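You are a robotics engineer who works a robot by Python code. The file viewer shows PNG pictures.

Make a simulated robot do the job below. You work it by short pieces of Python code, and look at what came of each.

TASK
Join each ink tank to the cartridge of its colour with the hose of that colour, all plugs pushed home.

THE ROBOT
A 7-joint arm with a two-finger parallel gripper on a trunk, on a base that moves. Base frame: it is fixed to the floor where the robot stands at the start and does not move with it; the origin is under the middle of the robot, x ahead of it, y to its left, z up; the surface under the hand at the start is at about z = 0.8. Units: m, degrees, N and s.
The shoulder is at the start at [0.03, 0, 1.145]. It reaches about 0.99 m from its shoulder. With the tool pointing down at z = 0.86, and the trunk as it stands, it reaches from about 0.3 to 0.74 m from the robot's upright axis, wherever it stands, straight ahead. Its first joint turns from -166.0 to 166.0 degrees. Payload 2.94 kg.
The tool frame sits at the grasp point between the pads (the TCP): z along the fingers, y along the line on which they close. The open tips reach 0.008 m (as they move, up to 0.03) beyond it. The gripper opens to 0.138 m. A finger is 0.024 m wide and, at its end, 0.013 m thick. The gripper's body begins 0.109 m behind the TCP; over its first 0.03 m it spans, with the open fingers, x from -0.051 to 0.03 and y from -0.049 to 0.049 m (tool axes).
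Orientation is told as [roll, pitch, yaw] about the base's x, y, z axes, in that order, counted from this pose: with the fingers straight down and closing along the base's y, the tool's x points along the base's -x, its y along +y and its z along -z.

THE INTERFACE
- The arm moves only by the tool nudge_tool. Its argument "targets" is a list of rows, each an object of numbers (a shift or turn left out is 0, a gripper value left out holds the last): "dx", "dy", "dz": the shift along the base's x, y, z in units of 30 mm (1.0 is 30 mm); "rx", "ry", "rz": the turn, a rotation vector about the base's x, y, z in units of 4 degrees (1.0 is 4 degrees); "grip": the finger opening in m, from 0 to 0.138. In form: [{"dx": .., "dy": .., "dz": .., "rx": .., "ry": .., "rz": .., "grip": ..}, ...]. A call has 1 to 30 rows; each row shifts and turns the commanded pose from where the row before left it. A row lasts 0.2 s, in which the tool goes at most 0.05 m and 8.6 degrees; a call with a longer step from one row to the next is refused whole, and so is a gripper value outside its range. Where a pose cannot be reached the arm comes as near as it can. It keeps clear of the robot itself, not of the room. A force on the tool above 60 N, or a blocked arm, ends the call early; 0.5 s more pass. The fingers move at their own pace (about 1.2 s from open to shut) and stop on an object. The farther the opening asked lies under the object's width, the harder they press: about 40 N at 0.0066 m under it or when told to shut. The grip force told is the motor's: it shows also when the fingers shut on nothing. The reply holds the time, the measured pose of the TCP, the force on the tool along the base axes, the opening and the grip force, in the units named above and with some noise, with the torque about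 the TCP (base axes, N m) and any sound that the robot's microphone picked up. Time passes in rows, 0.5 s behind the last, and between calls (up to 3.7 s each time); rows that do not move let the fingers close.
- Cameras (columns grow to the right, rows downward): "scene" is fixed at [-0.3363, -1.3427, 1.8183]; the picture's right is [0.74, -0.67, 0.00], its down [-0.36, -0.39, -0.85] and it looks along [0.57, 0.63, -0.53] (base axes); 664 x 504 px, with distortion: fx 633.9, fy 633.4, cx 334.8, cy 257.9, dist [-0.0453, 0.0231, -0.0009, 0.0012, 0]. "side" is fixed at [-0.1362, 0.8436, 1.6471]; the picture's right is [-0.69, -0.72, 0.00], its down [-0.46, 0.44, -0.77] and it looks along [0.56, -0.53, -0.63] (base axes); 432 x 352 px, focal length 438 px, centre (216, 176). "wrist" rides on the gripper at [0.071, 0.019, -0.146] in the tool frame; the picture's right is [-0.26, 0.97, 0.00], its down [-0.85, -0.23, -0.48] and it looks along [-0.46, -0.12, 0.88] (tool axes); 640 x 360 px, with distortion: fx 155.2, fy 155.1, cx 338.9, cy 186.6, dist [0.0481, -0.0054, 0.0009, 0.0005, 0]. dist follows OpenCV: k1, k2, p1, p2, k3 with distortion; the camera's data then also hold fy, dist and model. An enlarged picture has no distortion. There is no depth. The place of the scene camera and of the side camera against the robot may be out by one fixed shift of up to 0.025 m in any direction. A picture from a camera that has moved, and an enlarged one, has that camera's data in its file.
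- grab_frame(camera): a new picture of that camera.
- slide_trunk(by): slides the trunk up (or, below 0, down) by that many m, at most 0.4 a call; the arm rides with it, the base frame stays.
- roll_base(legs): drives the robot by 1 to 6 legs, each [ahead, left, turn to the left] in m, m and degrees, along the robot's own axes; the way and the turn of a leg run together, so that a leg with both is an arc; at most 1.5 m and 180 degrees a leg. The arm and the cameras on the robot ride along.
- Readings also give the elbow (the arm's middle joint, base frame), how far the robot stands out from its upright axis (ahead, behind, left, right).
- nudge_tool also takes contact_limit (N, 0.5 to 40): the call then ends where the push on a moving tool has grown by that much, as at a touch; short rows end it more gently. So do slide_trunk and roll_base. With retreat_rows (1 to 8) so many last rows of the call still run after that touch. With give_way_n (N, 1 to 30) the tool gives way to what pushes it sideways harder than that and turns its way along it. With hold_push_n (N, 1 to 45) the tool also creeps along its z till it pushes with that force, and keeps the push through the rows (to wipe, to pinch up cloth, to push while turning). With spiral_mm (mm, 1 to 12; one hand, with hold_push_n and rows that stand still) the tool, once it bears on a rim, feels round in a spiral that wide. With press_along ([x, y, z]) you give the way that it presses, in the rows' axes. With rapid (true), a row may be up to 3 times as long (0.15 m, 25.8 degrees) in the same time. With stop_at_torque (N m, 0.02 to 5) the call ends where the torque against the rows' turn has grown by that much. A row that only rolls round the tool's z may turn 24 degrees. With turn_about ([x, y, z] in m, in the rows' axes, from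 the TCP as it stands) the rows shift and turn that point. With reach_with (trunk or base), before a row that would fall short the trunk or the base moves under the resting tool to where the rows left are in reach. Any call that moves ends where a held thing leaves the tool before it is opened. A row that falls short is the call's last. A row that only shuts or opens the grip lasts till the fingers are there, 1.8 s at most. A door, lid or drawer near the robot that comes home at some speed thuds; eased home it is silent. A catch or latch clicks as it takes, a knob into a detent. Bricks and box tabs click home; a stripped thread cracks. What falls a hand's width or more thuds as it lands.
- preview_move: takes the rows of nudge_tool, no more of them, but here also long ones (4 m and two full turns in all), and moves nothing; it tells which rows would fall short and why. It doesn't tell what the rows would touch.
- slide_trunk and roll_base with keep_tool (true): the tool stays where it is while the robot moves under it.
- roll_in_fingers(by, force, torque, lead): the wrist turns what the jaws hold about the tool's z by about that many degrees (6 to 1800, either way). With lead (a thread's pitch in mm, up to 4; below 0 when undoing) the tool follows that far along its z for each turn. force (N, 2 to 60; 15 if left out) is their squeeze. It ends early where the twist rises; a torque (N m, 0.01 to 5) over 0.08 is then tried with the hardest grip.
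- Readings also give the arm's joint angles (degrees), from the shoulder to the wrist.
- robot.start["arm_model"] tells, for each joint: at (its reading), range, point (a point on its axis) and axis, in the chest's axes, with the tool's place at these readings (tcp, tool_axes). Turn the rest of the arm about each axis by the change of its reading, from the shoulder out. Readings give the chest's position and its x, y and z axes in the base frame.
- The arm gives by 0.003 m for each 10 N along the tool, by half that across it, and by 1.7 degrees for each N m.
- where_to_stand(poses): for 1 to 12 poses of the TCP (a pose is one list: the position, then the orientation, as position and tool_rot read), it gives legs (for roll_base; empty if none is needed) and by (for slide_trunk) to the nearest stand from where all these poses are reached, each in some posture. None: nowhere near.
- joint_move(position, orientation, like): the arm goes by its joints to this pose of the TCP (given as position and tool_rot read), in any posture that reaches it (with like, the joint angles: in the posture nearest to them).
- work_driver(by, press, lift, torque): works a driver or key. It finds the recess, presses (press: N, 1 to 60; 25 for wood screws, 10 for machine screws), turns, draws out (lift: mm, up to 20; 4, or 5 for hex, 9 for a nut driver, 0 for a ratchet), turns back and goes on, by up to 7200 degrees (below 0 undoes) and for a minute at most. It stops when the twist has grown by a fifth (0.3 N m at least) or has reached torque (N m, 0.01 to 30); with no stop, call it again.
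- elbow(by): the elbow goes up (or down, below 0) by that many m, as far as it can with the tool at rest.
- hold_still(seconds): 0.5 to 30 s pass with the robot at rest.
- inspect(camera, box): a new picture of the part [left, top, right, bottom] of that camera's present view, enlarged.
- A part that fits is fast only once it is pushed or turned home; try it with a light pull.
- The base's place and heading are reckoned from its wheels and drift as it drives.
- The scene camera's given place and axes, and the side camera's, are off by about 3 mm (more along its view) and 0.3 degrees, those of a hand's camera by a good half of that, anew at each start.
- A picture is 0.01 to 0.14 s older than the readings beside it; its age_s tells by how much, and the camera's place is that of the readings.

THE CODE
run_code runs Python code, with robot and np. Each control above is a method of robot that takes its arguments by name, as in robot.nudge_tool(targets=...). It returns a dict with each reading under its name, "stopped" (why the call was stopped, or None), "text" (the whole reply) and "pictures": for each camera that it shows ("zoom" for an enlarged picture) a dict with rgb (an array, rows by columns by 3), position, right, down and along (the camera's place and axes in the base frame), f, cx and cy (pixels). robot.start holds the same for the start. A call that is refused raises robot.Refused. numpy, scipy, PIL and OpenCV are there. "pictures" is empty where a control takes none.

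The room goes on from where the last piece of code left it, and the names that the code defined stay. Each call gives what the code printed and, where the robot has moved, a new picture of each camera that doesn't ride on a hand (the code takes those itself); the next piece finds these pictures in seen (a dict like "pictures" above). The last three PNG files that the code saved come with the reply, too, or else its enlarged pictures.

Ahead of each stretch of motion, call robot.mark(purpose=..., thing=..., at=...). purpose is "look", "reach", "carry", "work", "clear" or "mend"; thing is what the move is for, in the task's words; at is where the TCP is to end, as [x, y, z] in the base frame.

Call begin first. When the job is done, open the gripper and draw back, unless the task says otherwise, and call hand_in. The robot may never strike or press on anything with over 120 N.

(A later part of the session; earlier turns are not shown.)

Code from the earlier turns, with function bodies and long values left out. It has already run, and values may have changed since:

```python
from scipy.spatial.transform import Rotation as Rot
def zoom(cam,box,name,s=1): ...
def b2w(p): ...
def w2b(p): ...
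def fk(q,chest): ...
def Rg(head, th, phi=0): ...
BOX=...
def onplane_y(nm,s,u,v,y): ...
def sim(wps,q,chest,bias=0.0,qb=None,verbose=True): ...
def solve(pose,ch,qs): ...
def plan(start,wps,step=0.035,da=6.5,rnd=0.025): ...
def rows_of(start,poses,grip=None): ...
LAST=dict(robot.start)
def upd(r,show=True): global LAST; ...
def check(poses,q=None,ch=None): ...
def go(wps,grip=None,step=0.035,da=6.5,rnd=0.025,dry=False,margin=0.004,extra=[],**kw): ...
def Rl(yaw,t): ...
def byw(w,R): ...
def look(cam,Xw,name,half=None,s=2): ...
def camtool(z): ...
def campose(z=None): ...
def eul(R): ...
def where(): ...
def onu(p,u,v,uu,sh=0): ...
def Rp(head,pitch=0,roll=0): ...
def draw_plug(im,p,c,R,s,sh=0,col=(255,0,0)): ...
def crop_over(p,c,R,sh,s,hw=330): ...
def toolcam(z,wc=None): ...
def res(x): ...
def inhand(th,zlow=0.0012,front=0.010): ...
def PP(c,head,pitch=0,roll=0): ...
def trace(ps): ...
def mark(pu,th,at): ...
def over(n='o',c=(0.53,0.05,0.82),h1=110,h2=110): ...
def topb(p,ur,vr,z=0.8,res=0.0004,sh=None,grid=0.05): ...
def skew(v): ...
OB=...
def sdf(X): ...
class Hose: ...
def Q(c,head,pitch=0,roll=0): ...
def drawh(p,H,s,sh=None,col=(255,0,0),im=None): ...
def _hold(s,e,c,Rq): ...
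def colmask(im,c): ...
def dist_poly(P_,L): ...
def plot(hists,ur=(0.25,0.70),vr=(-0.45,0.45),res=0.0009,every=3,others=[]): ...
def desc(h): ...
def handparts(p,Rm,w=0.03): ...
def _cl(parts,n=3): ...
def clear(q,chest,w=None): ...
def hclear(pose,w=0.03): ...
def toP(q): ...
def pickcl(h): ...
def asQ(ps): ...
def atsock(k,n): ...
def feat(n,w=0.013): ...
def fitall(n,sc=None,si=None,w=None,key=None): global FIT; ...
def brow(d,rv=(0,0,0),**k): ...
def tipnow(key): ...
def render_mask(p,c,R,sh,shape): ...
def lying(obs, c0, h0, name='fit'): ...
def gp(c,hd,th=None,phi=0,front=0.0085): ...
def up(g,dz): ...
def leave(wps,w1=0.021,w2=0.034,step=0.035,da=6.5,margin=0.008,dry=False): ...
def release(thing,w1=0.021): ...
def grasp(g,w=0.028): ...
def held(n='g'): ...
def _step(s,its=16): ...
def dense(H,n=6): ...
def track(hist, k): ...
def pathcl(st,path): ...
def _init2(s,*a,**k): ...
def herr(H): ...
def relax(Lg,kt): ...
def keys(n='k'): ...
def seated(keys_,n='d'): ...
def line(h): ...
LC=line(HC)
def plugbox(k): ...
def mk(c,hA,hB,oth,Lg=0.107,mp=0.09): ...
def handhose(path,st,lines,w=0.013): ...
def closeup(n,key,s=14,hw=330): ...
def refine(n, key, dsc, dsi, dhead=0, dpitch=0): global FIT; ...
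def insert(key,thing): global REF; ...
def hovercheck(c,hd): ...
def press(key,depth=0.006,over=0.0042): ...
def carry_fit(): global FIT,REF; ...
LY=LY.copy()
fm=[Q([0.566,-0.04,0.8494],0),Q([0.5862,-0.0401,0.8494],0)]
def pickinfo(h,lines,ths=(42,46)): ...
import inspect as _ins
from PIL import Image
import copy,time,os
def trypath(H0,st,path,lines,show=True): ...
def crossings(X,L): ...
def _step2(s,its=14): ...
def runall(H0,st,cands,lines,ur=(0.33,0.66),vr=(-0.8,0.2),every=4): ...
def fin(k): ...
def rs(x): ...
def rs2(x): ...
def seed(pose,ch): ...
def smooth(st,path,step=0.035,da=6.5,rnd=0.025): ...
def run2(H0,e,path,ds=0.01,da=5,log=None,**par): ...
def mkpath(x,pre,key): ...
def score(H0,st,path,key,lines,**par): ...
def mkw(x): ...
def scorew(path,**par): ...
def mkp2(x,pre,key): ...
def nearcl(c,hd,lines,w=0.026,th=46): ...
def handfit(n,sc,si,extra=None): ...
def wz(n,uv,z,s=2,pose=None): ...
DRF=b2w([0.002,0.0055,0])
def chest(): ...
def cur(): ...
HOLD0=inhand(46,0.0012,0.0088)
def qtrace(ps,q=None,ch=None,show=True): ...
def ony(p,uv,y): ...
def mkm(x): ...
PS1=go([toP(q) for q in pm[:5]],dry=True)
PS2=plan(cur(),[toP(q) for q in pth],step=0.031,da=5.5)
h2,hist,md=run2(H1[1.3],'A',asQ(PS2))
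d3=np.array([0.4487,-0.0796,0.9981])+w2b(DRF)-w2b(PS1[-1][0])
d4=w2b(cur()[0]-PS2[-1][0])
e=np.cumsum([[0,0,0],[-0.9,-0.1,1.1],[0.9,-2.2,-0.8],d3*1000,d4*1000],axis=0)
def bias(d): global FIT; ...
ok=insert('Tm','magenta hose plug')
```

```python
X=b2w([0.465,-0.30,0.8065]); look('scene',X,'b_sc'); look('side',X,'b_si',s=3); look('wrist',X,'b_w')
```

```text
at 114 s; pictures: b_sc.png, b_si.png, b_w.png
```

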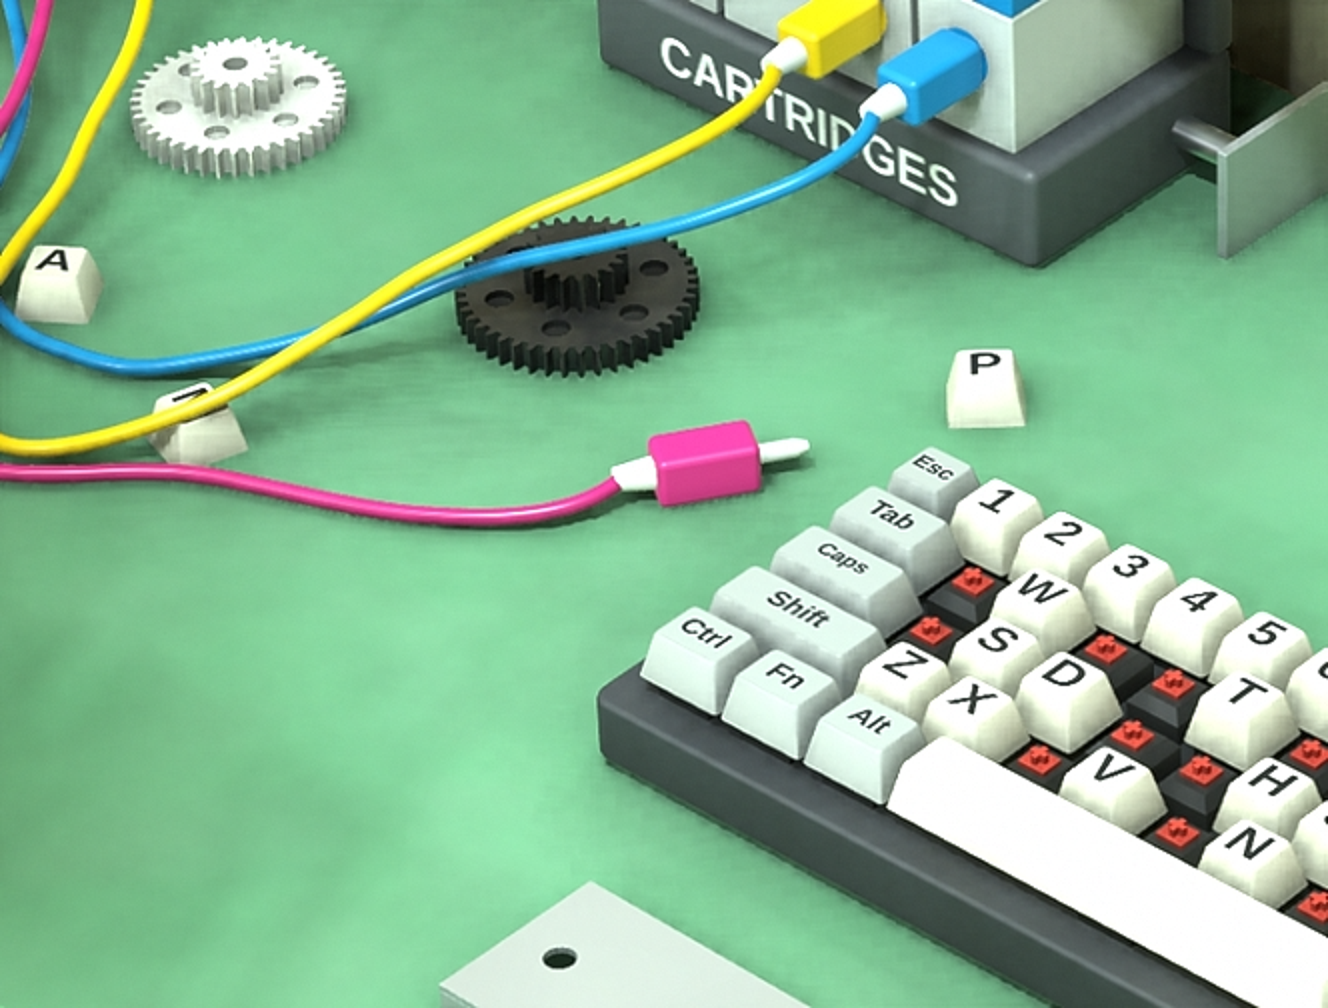

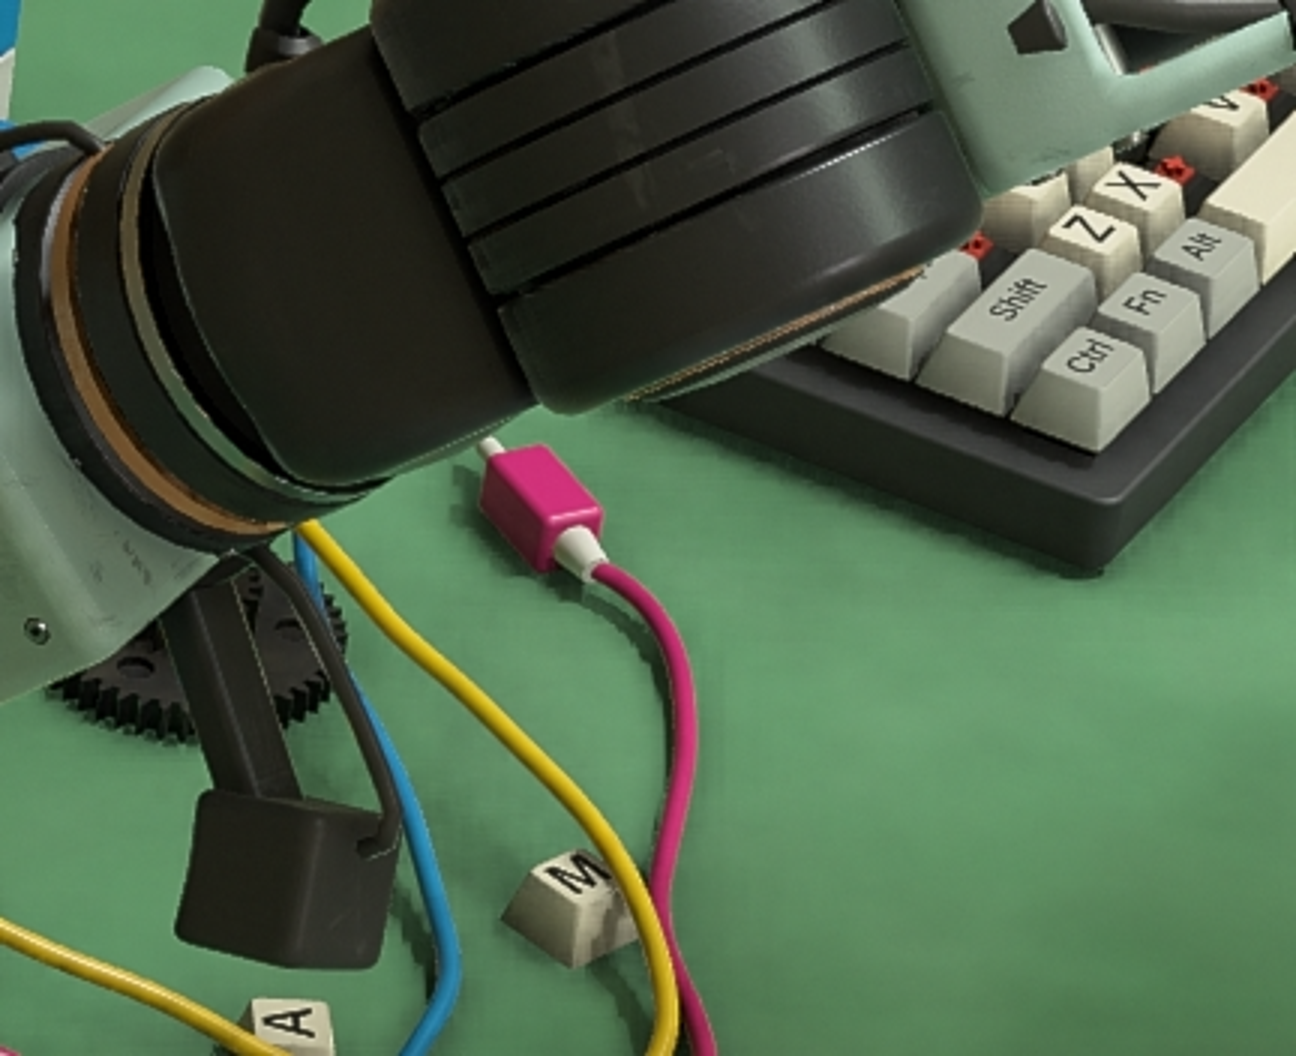

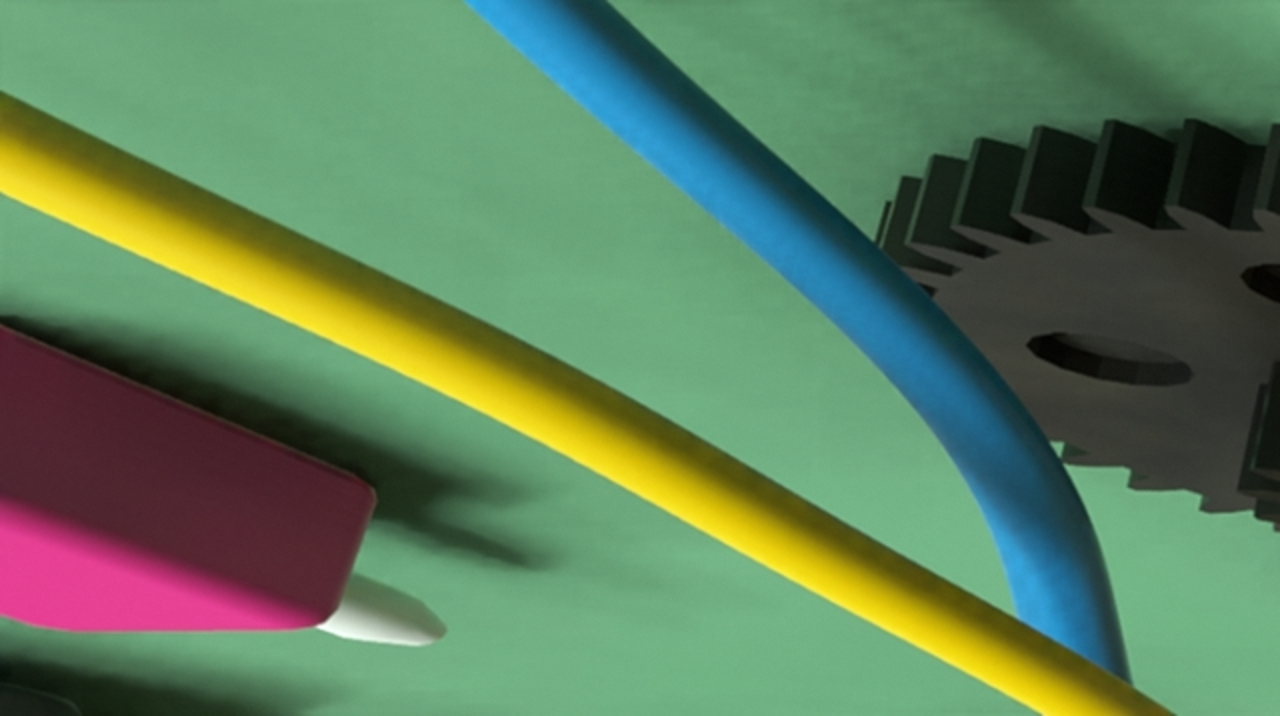

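```python
cB,hB=lying([('b_sc',2,{'tip':(807,445),'tail':(616,478)}),('b_si',3,{'tail':(596,570)})],(0.47,-0.30),-33)
BOX['Tm']=plugbox('Tm'); OB.append(plugbox('Tm'))
DRF=b2w([0.0033,0.0055,0]); OFF=np.array([0,0,-0.0007]); HOLD=HOLD0
g=up(gp([cB[0],cB[1],0.8058],hB,front=0.0088),-0.0004); print(w2b(g[0]),hclear(g,0.028),nearcl(cB,hB,[LC,LY],0.028))
wp=[(b2w([0.52,-0.10,0.905]),Rg(-6,46)),(b2w([0.465,-0.245,0.895]),Rg(hB*0.8,46)),up(g,0.018)]
ps=leave(wp,w1=0.019,w2=0.028,dry=True); qs_,e_,c_=qtrace(ps)
print(handhose(asQ(ps)[6:],asQ(ps)[5],[LC,LY],0.028))
```

```text
plug [ 0.4829 -0.295   0.8055] head -32.5 pitch -0.4 [ 0.4 -0.2 -0.8  0.5 -0.3 -0.8 -0.8 -0.1]
[ 0.4647 -0.2834  0.8305] [(0.033, 'knuckle', 'keyb'), (0.035, 'knuckle', 'keys')] 0.021
model: n 15 q end [-23   9  23 114 -60  56 104] err 0.0000 [(0.013, ('knuckle', 'Ty')), (0.015, ('knuckle', 'Tc')), (0.016, ('knuckle', 'Tm')), (0.047, ('knuckle', 'keyb'))]
every row is in reach
0 [-31  30  29  82 -63  51  78] [0.198 0.121 0.296] (0.013, 'knuckle', 'Ty')
2 [-31  30  29  83 -63  51  78] [0.196 0.12  0.298] (0.018, 'knuckle', 'Ty')
4 [-31  27  30  83 -61  53  77] [0.186 0.114 0.306] (0.037, 'knuckle', 'Ty')
6 [-29  21  30  90 -59  54  81] [0.16  0.091 0.325] (0.06, 'knuckle', 'Ty')
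8 [-27  15  28  98 -58  55  87] [0.132 0.07  0.34 ] (0.081, 'body', 'shelf')
10 [-25  10  26 105 -56  57  92] [0.107 0.052 0.349] (0.095, 'body', 'shelf')
12 [-23   8  24 111 -57  57  98] [0.097 0.044 0.353] (0.08, 'knuckle', 'keys')
14 [-23   9  23 114 -60  56 104] [0.107 0.047 0.35 ] (0.047, 'knuckle', 'keyb')
0.018
at 114 s; pictures: scene, side, fit.png
```

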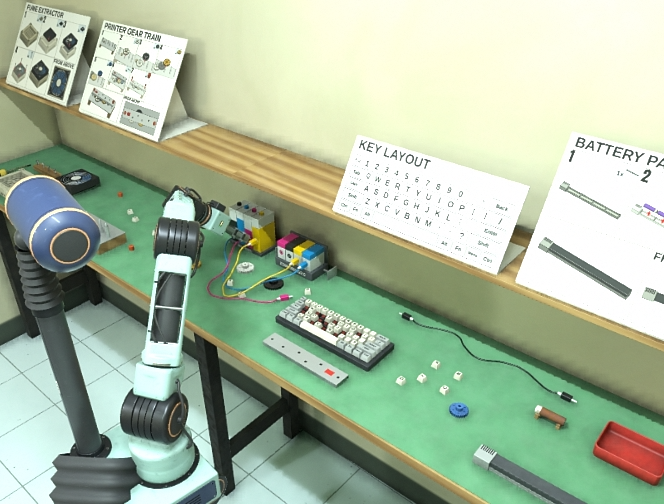

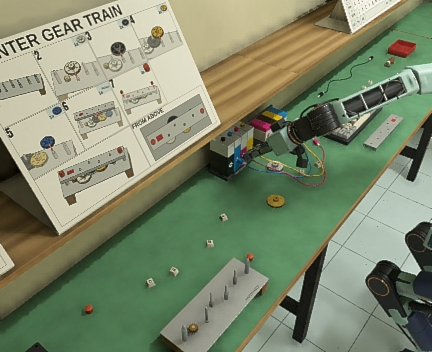

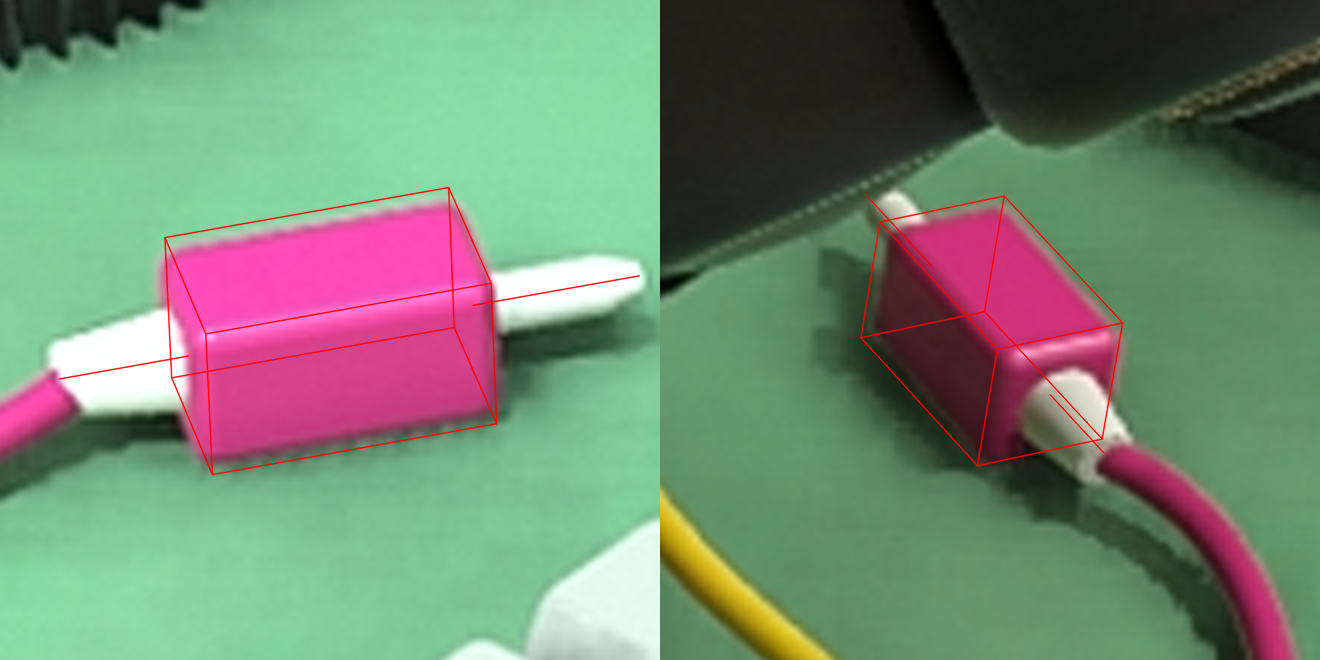

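```python
def release(thing,w1=0.019,dv=0):
    p,R=cur(); mark('clear',thing,p+b2w([-0.014,0,0.024]))
    rows=[{'grip':w1} if not dv else brow([0,dv,0],grip=w1),brow([-0.0005,0,0.0]),brow([-0.002,0,0.003]),brow([-0.005,0,0.010]),brow([-0.006,0,0.011])]
    if dv: rows.insert(1,brow([0,0,0]))
    return upd(robot.nudge_tool(targets=rows))
def mark(pu,th,at): robot.mark(purpose=pu,thing=th,at=[round(float(x),4) for x in np.array(at)-DRF])
r=release('magenta hose plug',dv=0.0012)
assert r['stopped'] is None
mark('reach','magenta hose plug',g[0]); r=go(wp,grip=0.028,margin=0.018); hovercheck(np.array([cB[0],cB[1],0.8058]),hB); seated(['Tc','Tm','Ty'])
z=zoom('scene',[190,190,370,326],'ov1'); Image.fromarray(topb(z,(0.32,0.62),(-0.36,0.04),0.802,0.0003,grid=0.02)).save('ov1.png')
```

```text
stop None | t 115.3 uvz [ 0.545  -0.0454  0.896 ] head,phi,-th [ -0.3   0.1 -45.6] F [ 0.3 -0.2  0.8] w 0.0189 gf 0.1 
   q [-31.6, 28.1, 30.1, 81.5, -60.5, 53.8, 76.4] chest [-0.0014, -0.4186, 0.8456] [(0.039, 'knuckle', 'tanks'), (0.04, 'knuckle', 'Tc'), (0.04, 'knuckle', 'Ty')]
   joints allow a turn about the tool's z of : [100.0, -250.0]
   stops so far : 1
model: n 10 q end [-23   9  23 114 -60  56 104] err 0.0000 [(0.044, ('knuckle', 'keys')), (0.044, ('knuckle', 'tanks')), (0.045, ('knuckle', 'Tm')), (0.045, ('knuckle', 'Ty'))]
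preview: every row is in reach
stop None | t 117.7 uvz [ 0.46   -0.2907  0.8479] head,phi,-th [-32.5  -0.1 -45.9] F [0.4 0.4 1.1] w 0.0283 gf 0.1 
   q [-24.4, 9.0, 20.9, 114.3, -59.5, 55.4, 104.0] chest [-0.0014, -0.4186, 0.8456] [(0.038, 'knuckle', 'keys'), (0.039, 'knuckle', 'keyb'), (0.081, 'cam', 'bench')]
   joints allow a turn about the tool's z of : [70.0, -280.0]
   stops so far : 1
at 118 s; pictures: scene, side, hov.png, d_seat.png, ov1.png
```

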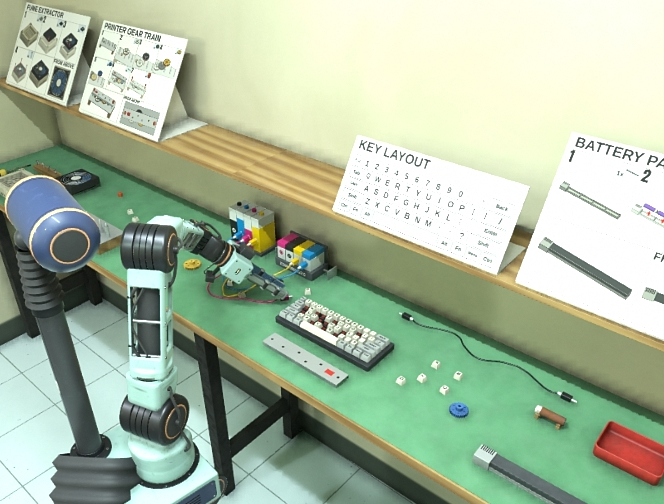

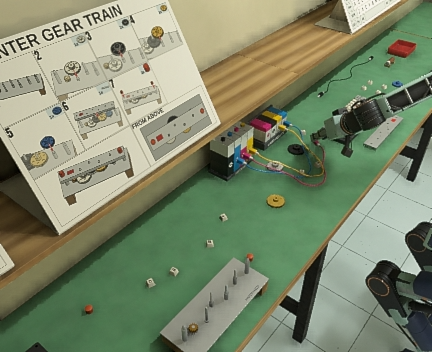

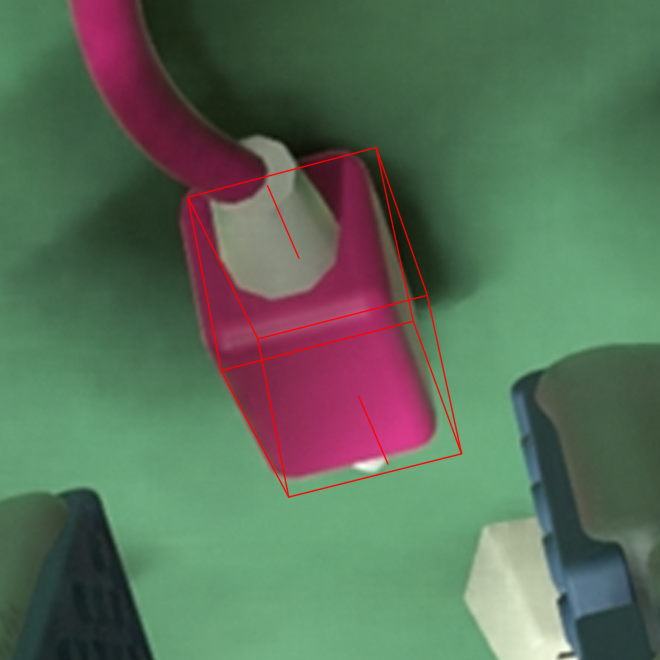

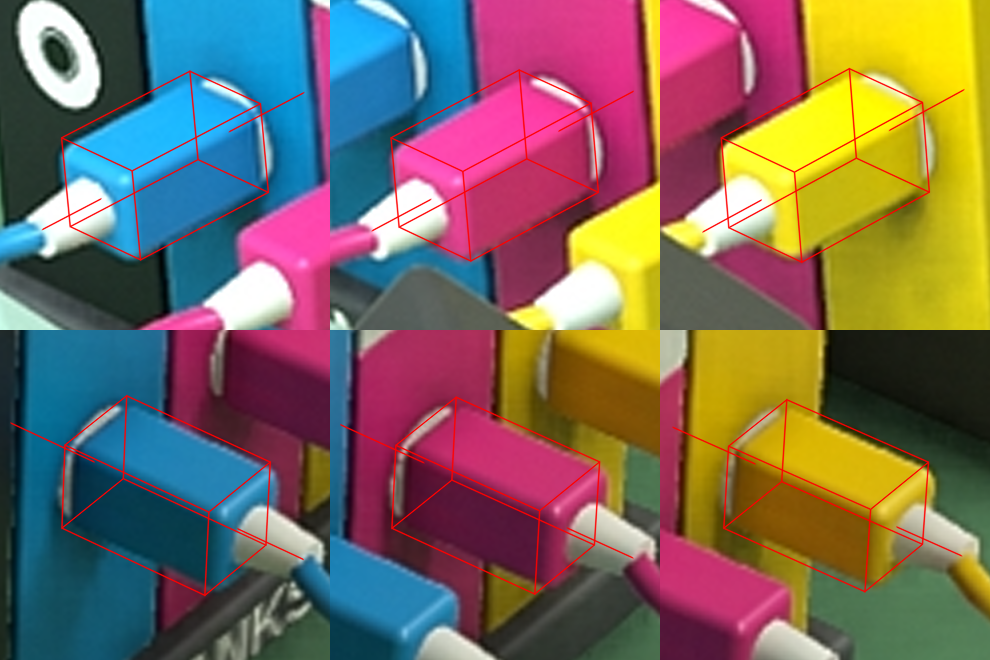

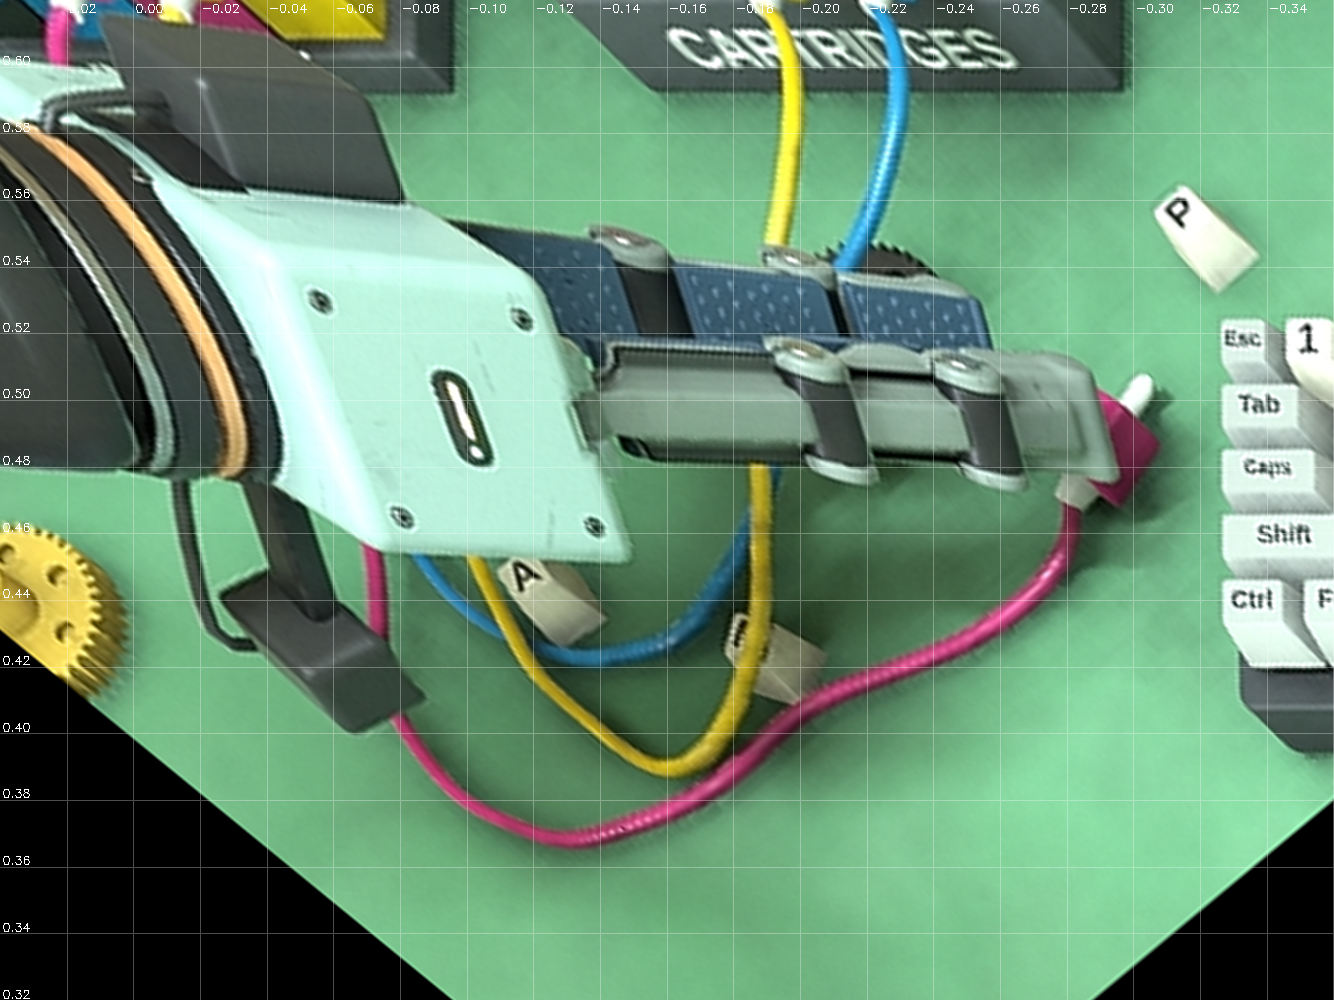

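```python
cB2=np.array([cB[0],cB[1],0.8058])+Rot.from_euler('z',hB,degrees=True).apply([-0.0003,-0.0012,0])
g=up(gp(cB2,hB,front=0.0088),-0.0004); r=grasp(g); held()
```

```text
model: n 4 q end [-25  11  21 115 -62  55 107] err 0.0000 [(0.032, ('knuckle', 'keyb')), (0.034, ('knuckle', 'keys')), (0.065, ('cam', 'bench'))]
preview: every row is in reach
stop None | t 119.0 uvz [ 0.4598 -0.2888  0.831 ] head,phi,-th [-32.5  -0.1 -45.9] F [0.3 0.3 0.9] w 0.0283 gf 0.0 
   q [-25.0, 10.5, 20.7, 115.5, -61.5, 54.6, 107.1] chest [-0.0015, -0.4186, 0.8456] [(0.032, 'knuckle', 'keyb'), (0.035, 'knuckle', 'keys'), (0.065, 'cam', 'bench')]
   joints allow a turn about the tool's z of : [60.0, -280.0]
   stops so far : 1
stop None | t 119.8 uvz [ 0.4598 -0.2889  0.8308] head,phi,-th [-32.4   0.1 -46.3] F [ 0.6  0.1 -0.6] w 0.0132 gf 39.7 
   q [-25.2, 10.4, 20.7, 115.8, -62.1, 54.6, 107.9] chest [-0.0015, -0.4186, 0.8456] [(0.038, 'knuckle', 'keyb'), (0.041, 'knuckle', 'keys'), (0.064, 'cam', 'bench')]
   mean force : [0.03, -0.13, 0.26]
   joints allow a turn about the tool's z of : [60.0, -280.0]
   stops so far : 1
at 120 s; pictures: scene, side, fit.png
```

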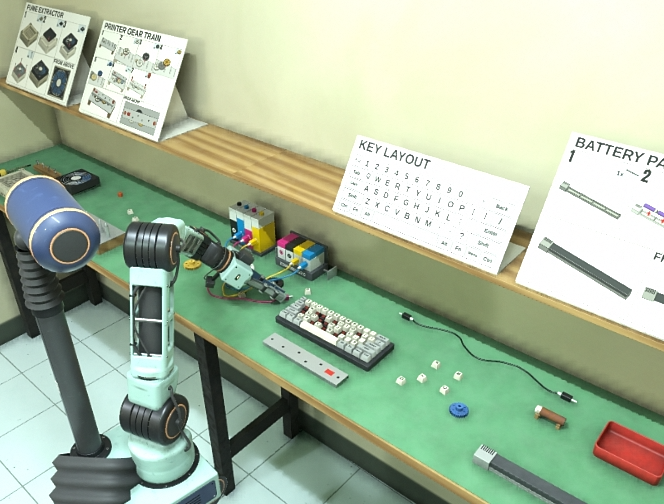

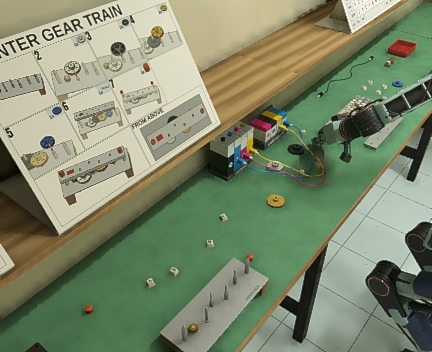

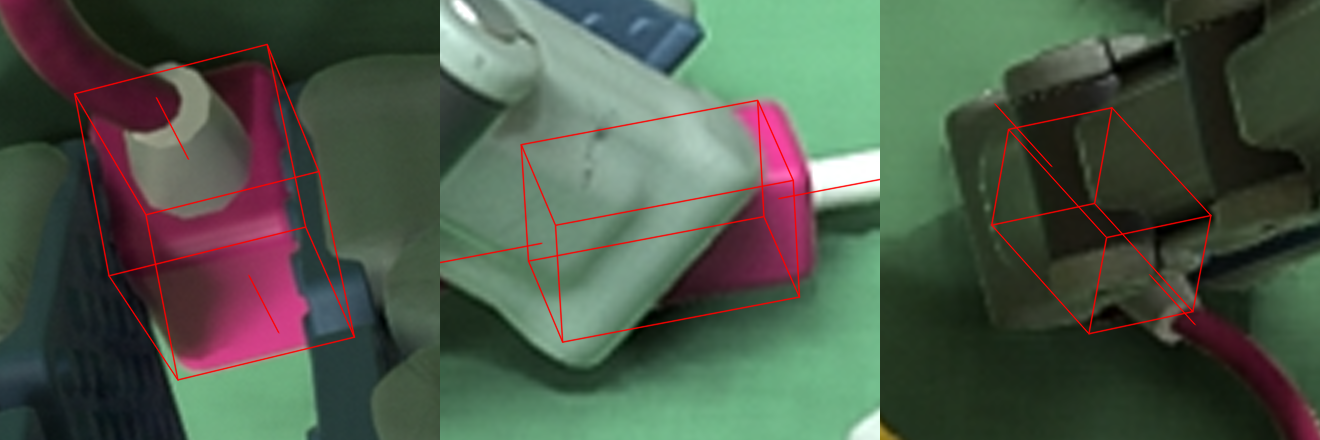

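```python
HOLD=(HOLD0[0]+HOLD0[1]@[0.0007,0,0.0],HOLD0[1])
h3,_,_=run2(h2,'A',fm[1:],mu=1.0); qB=asQ([cur()])[0]; h3,_,_=run2(h3,'B',[qB],ds=0.004); print(line(h3)[8:].round(3))
endC=[Q([0.548,-0.1761,0.869],0),Q([0.5645,-0.1761,0.849],0)]
c=qB[0]
C3={'a':[Q(c+[-0.012,0.0,0.03],-32),Q([0.465,-0.275,0.93],-22,-4),Q([0.475,-0.20,0.97],-4,-8),Q([0.52,-0.176,0.91],0,-3)]+endC,
    'b':[Q(c+[-0.012,0.0,0.03],-32),Q([0.47,-0.27,0.91],-22,-6),Q([0.49,-0.195,0.93],-4,-10)]+endC,
    'c':[Q(c+[-0.012,0.0,0.03],-32),Q([0.47,-0.27,0.94],-22,-8),Q([0.485,-0.19,0.99],-2,-10),Q([0.525,-0.172,0.915],0,-3)]+endC}
ims=[]
for k,pth in C3.items():
    ps=plan(cur(),[toP(q) for q in pth],step=0.03); qs_,e_,c_=qtrace(ps,show=False); print(k,len(ps),e_[:,0].min().round(3),qs_[-1].round(),min(c_))
    h,hist,md=run2(h3,'B',asQ(ps)+fin('Cm')[1:]); print('   ',md,'\n  M',track(hist,'M')[::3],'\n  A',track(hist,'A')[::3])
    ims.append(plot([hist],ur=(0.33,0.62),vr=(-0.33,0.0),res=0.0007,every=2,others=[LC,LY]))
Image.fromarray(np.hstack(ims)).save('pl.png')
```

```text
[[ 0.43  -0.076  0.813]
 [ 0.409 -0.076  0.808]
 [ 0.389 -0.084  0.804]
 [ 0.375 -0.1    0.802]
 [ 0.371 -0.121  0.801]
 [ 0.375 -0.142  0.803]
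 [ 0.385 -0.161  0.805]
 [ 0.398 -0.177  0.807]
 [ 0.412 -0.194  0.808]
 [ 0.42  -0.214  0.808]
 [ 0.427 -0.234  0.806]
 [ 0.435 -0.254  0.805]
 [ 0.446 -0.272  0.805]
 [ 0.464 -0.284  0.806]
 [ 0.481 -0.295  0.806]]
a 14 0.047 [-25.  13.  18. 104. -54.  34.  71.] (0.04, 'knuckle', 'cart')
    {'A': 0.001, 'M': -0.002, 'P': 0.038} 
  M [(-7, 12), (-7, 16), (-9, 31), (-11, 52), (-13, 76), (-13, 100), (-10, 129), (1, 144), (16, 138), (29, 119), (37, 99), (42, 73), (46, 34), (55, 15), (57, 14)] 
  A [(-51, 17), (-51, 15), (-52, 14), (-48, 13), (-43, 11), (-39, 9), (-41, 15), (-44, 15), (-41, 104), (-35, 103), (-30, 91), (-28, 70), (-23, 38), (-15, 18), (-12, 16)]
b 12 0.062 [-24.  14.  19. 104. -55.  34.  72.] (0.04, 'knuckle', 'cart')
    {'A': 0.001, 'M': -0.002, 'P': 0.038} 
  M [(-6, 12), (-7, 16), (-9, 30), (-9, 54), (-9, 77), (-6, 99), (6, 113), (20, 110), (32, 95), (41, 71), (49, 30), (56, 16), (58, 14)] 
  A [(-51, 17), (-51, 15), (-52, 14), (-52, 14), (-51, 14), (-50, 15), (-49, 81), (-42, 93), (-34, 85), (-28, 64), (-21, 34), (-13, 18), (-11, 16)]
c 15 0.06 [-25.  14.  18. 104. -54.  34.  71.] (0.04, 'body', 'shelf')
    {'A': 0.001, 'M': -0.002, 'P': 0.038} 
  M [(-6, 12), (-7, 16), (-8, 31), (-9, 53), (-10, 77), (-9, 104), (-6, 133), (4, 159), (21, 162), (33, 139), (41, 113), (44, 90), (43, 63), (48, 23), (58, 15)] 
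  A [(-51, 17), (-51, 15), (-52, 14), (-49, 13), (-42, 11), (-36, 12), (-38, 18), (-40, 24), (-37, 129), (-29, 114), (-25, 102), (-25, 86), (-27, 62), (-21, 28), (-12, 18)]
at 120 s; pictures: pl.png
```

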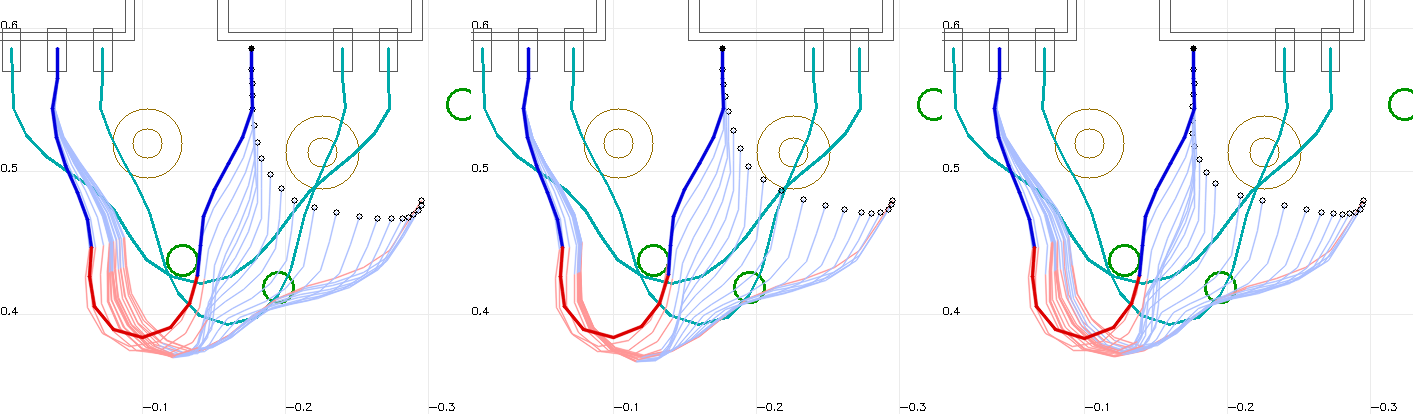

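```python
h2b=copy.deepcopy(h2); h2b.others=[LC]
h3,_,_=run2(h2b,'A',fm[1:],mu=1.0); h3,_,_=run2(h3,'B',[qB],ds=0.004); print(line(h3)[12:19].round(3))
for w1 in ([-0.012,0,0.03],[-0.022,0.003,0.028]):
    pth=[Q(c+w1,-31),Q([0.458,-0.275,0.905],-22,-8),Q([0.485,-0.195,0.93],-4,-10)]+endC
    ps=plan(cur(),[toP(q) for q in pth],step=0.028); qs_,e_,c_=qtrace(ps,show=False); print(len(ps),e_[:,0].min().round(3),qs_[-1].round(),min(c_))
    h,hist,md=run2(h3,'B',asQ(ps),ds=0.006); o=[]
    for H in [line(h3)]+hist[::2]:
        D=dense(H[8:]); Y=dense(LY[4:14]); dd=np.linalg.norm(D[:,None]-Y[None],axis=2); i,j=np.unravel_index(dd.argmin(),dd.shape); o.append((int(dd.min()*1000),int((D[i,2]-Y[j,2])*1000)))
    print(md,o)
```

```text
[[ 0.371 -0.12   0.801]
 [ 0.376 -0.141  0.801]
 [ 0.387 -0.16   0.801]
 [ 0.401 -0.176  0.802]
 [ 0.414 -0.193  0.802]
 [ 0.422 -0.213  0.802]
 [ 0.428 -0.233  0.803]]
13 0.055 [-25.  14.  18. 104. -54.  34.  72.] (0.04, 'knuckle', 'cart')
{'A': 0.002, 'M': -0.009, 'P': 0.038} [(4, -3), (3, -3), (3, -2), (1, 0), (3, 3), (9, 8), (14, 12), (19, 14), (23, 19), (27, 20), (31, 20), (34, 21), (36, 16), (38, 17), (39, 16), (41, 17), (42, 17), (42, 17), (42, 17), (41, 16), (40, 17), (37, 18), (35, 20), (31, 20), (25, 20), (17, 14), (9, 8), (5, 4)]
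13 0.054 [-25.  14.  18. 104. -54.  34.  71.] (0.04, 'knuckle', 'cart')
{'A': 0.002, 'M': -0.01, 'P': 0.039} [(4, -3), (3, -3), (3, -3), (1, -1), (2, 2), (8, 7), (14, 12), (19, 16), (23, 19), (27, 21), (31, 21), (34, 22), (36, 16), (38, 17), (39, 16), (41, 17), (42, 17), (42, 17), (42, 17), (41, 16), (40, 17), (38, 18), (35, 21), (31, 20), (25, 20), (17, 15), (9, 8), (5, 4)]
at 120 s; pictures: none, as the robot has not moved
```

```python
for w1,h1_,w2 in (([-0.025,0.0,0.010],-16,Q([0.445,-0.285,0.865],-6,-6)),([-0.035,0.0,0.012],-20,Q([0.44,-0.28,0.87],-8,-8)),([-0.02,0.0,0.012],-10,Q([0.455,-0.28,0.875],-2,-8))):
    pth=[Q(c+w1,h1_),w2,Q([0.48,-0.205,0.93],-2,-10)]+endC
    ps=plan(cur(),[toP(q) for q in pth],step=0.028,rnd=0.018); qs_,e_,c_=qtrace(ps,show=False); print(len(ps),e_[:,0].min().round(3),qs_[-1].round(),min(c_),handhose(asQ(ps),qB,[LC,LY]))
    h,hist,md=run2(h3,'B',asQ(ps),ds=0.006); o=[]
    for H in [line(h3)]+hist[:26:2]:
        D=dense(H[12:]); i=np.abs(D[:,1]+0.188).argmin(); o.append((int(D[i,0]*1000),int((D[i,2]-0.8)*1000)))
    print(md,o)
```

```text
15 0.015 [-29.  13.  13. 104. -52.  33.  70.] (0.036, 'knuckle', 'keyb') 0.034
{'A': 0.002, 'M': -0.008, 'P': 0.04} [(410, 1), (409, 1), (404, 2), (397, 3), (390, 6), (386, 11), (383, 18), (382, 26), (380, 33), (381, 42), (382, 49), (383, 58), (385, 67), (388, 77)]
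14 0.016 [-29.  13.  13. 104. -53.  33.  70.] (0.038, 'knuckle', 'keyb') 0.037
{'A': 0.002, 'M': -0.009, 'P': 0.04} [(410, 1), (410, 1), (406, 2), (400, 2), (391, 4), (385, 9), (382, 16), (381, 24), (379, 31), (379, 39), (380, 48), (381, 55), (383, 64), (386, 74)]
16 0.018 [-30.  13.  12. 104. -52.  33.  70.] (0.034, 'knuckle', 'keyb') 0.032
{'A': 0.002, 'M': -0.009, 'P': 0.038} [(410, 1), (409, 1), (404, 2), (397, 3), (392, 5), (388, 9), (386, 15), (384, 22), (384, 30), (384, 39), (384, 45), (386, 54), (387, 63), (388, 73)]
at 120 s; pictures: none, as the robot has not moved
```

```python
pth=[Q(c+[-0.016,0,0.012],-15,-3),Q([0.466,-0.28,0.875],-7,-13),Q([0.488,-0.205,0.925],-2,-11)]+endC
ps=plan(cur(),[toP(q) for q in pth],step=0.028,rnd=0.018); qs_,e_,c_=qtrace(ps,show=False); print(len(ps),e_[:,0].min().round(3),qs_[-1].round(),min(c_))
h,hist,md=run2(h3,'B',asQ(ps),ds=0.006); o=[]
for H in [line(h3)]+hist[:26:2]:
    D=dense(H[12:]); i=np.abs(D[:,1]+0.188).argmin(); o.append((int(D[i,0]*1000),int((D[i,2]-0.8)*1000)))
print(o)
assert e_[:,0].min()>0.035 and min(a for a,b in o if b<12)<400
mark('carry','magenta hose plug',ps[-1][0]); r=go([toP(q) for q in pth],step=0.028,rnd=0.018,margin=0.02); print(w2b(cur()[0]-ps[-1][0])*1000); atsock('Cm','i1')
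```

```text
14 0.042 [-27.  13.  16. 104. -54.  34.  71.] (0.036, 'knuckle', 'keyb')
[(410, 1), (409, 2), (405, 2), (399, 4), (395, 8), (393, 14), (392, 22), (391, 29), (392, 36), (393, 44), (393, 51), (394, 60), (396, 69), (399, 80)]
model: n 14 q end [-27  13  16 104 -54  34  71] err 0.0000 [(0.036, ('knuckle', 'keyb')), (0.038, ('knuckle', 'keys')), (0.04, ('knuckle', 'cart')), (0.043, ('knuckle', 'Cy'))]
preview: every row is in reach
stop None | t 124.2 uvz [ 0.5414 -0.1804  0.876 ] head,phi,-th [  0.    0.1 -46.1] F [ 0.2 -0.1  0.4] w 0.0132 gf 39.8 
   q [13.9, 27.4, 70.3, 103.1, -77.4, 51.9, 82.5] chest [-0.0019, -0.4178, 0.8445] [(0.038, 'knuckle', 'cart'), (0.043, 'knuckle', 'Cy'), (0.069, 'knuckle', 'Cc')]
   joints allow a turn about the tool's z of : [90.0, -250.0]
   stops so far : 1
[2.0495 1.8296 2.3502]
at 124 s; pictures: scene, side, i1_sc.png, i1_si.png, i1_w.png
```

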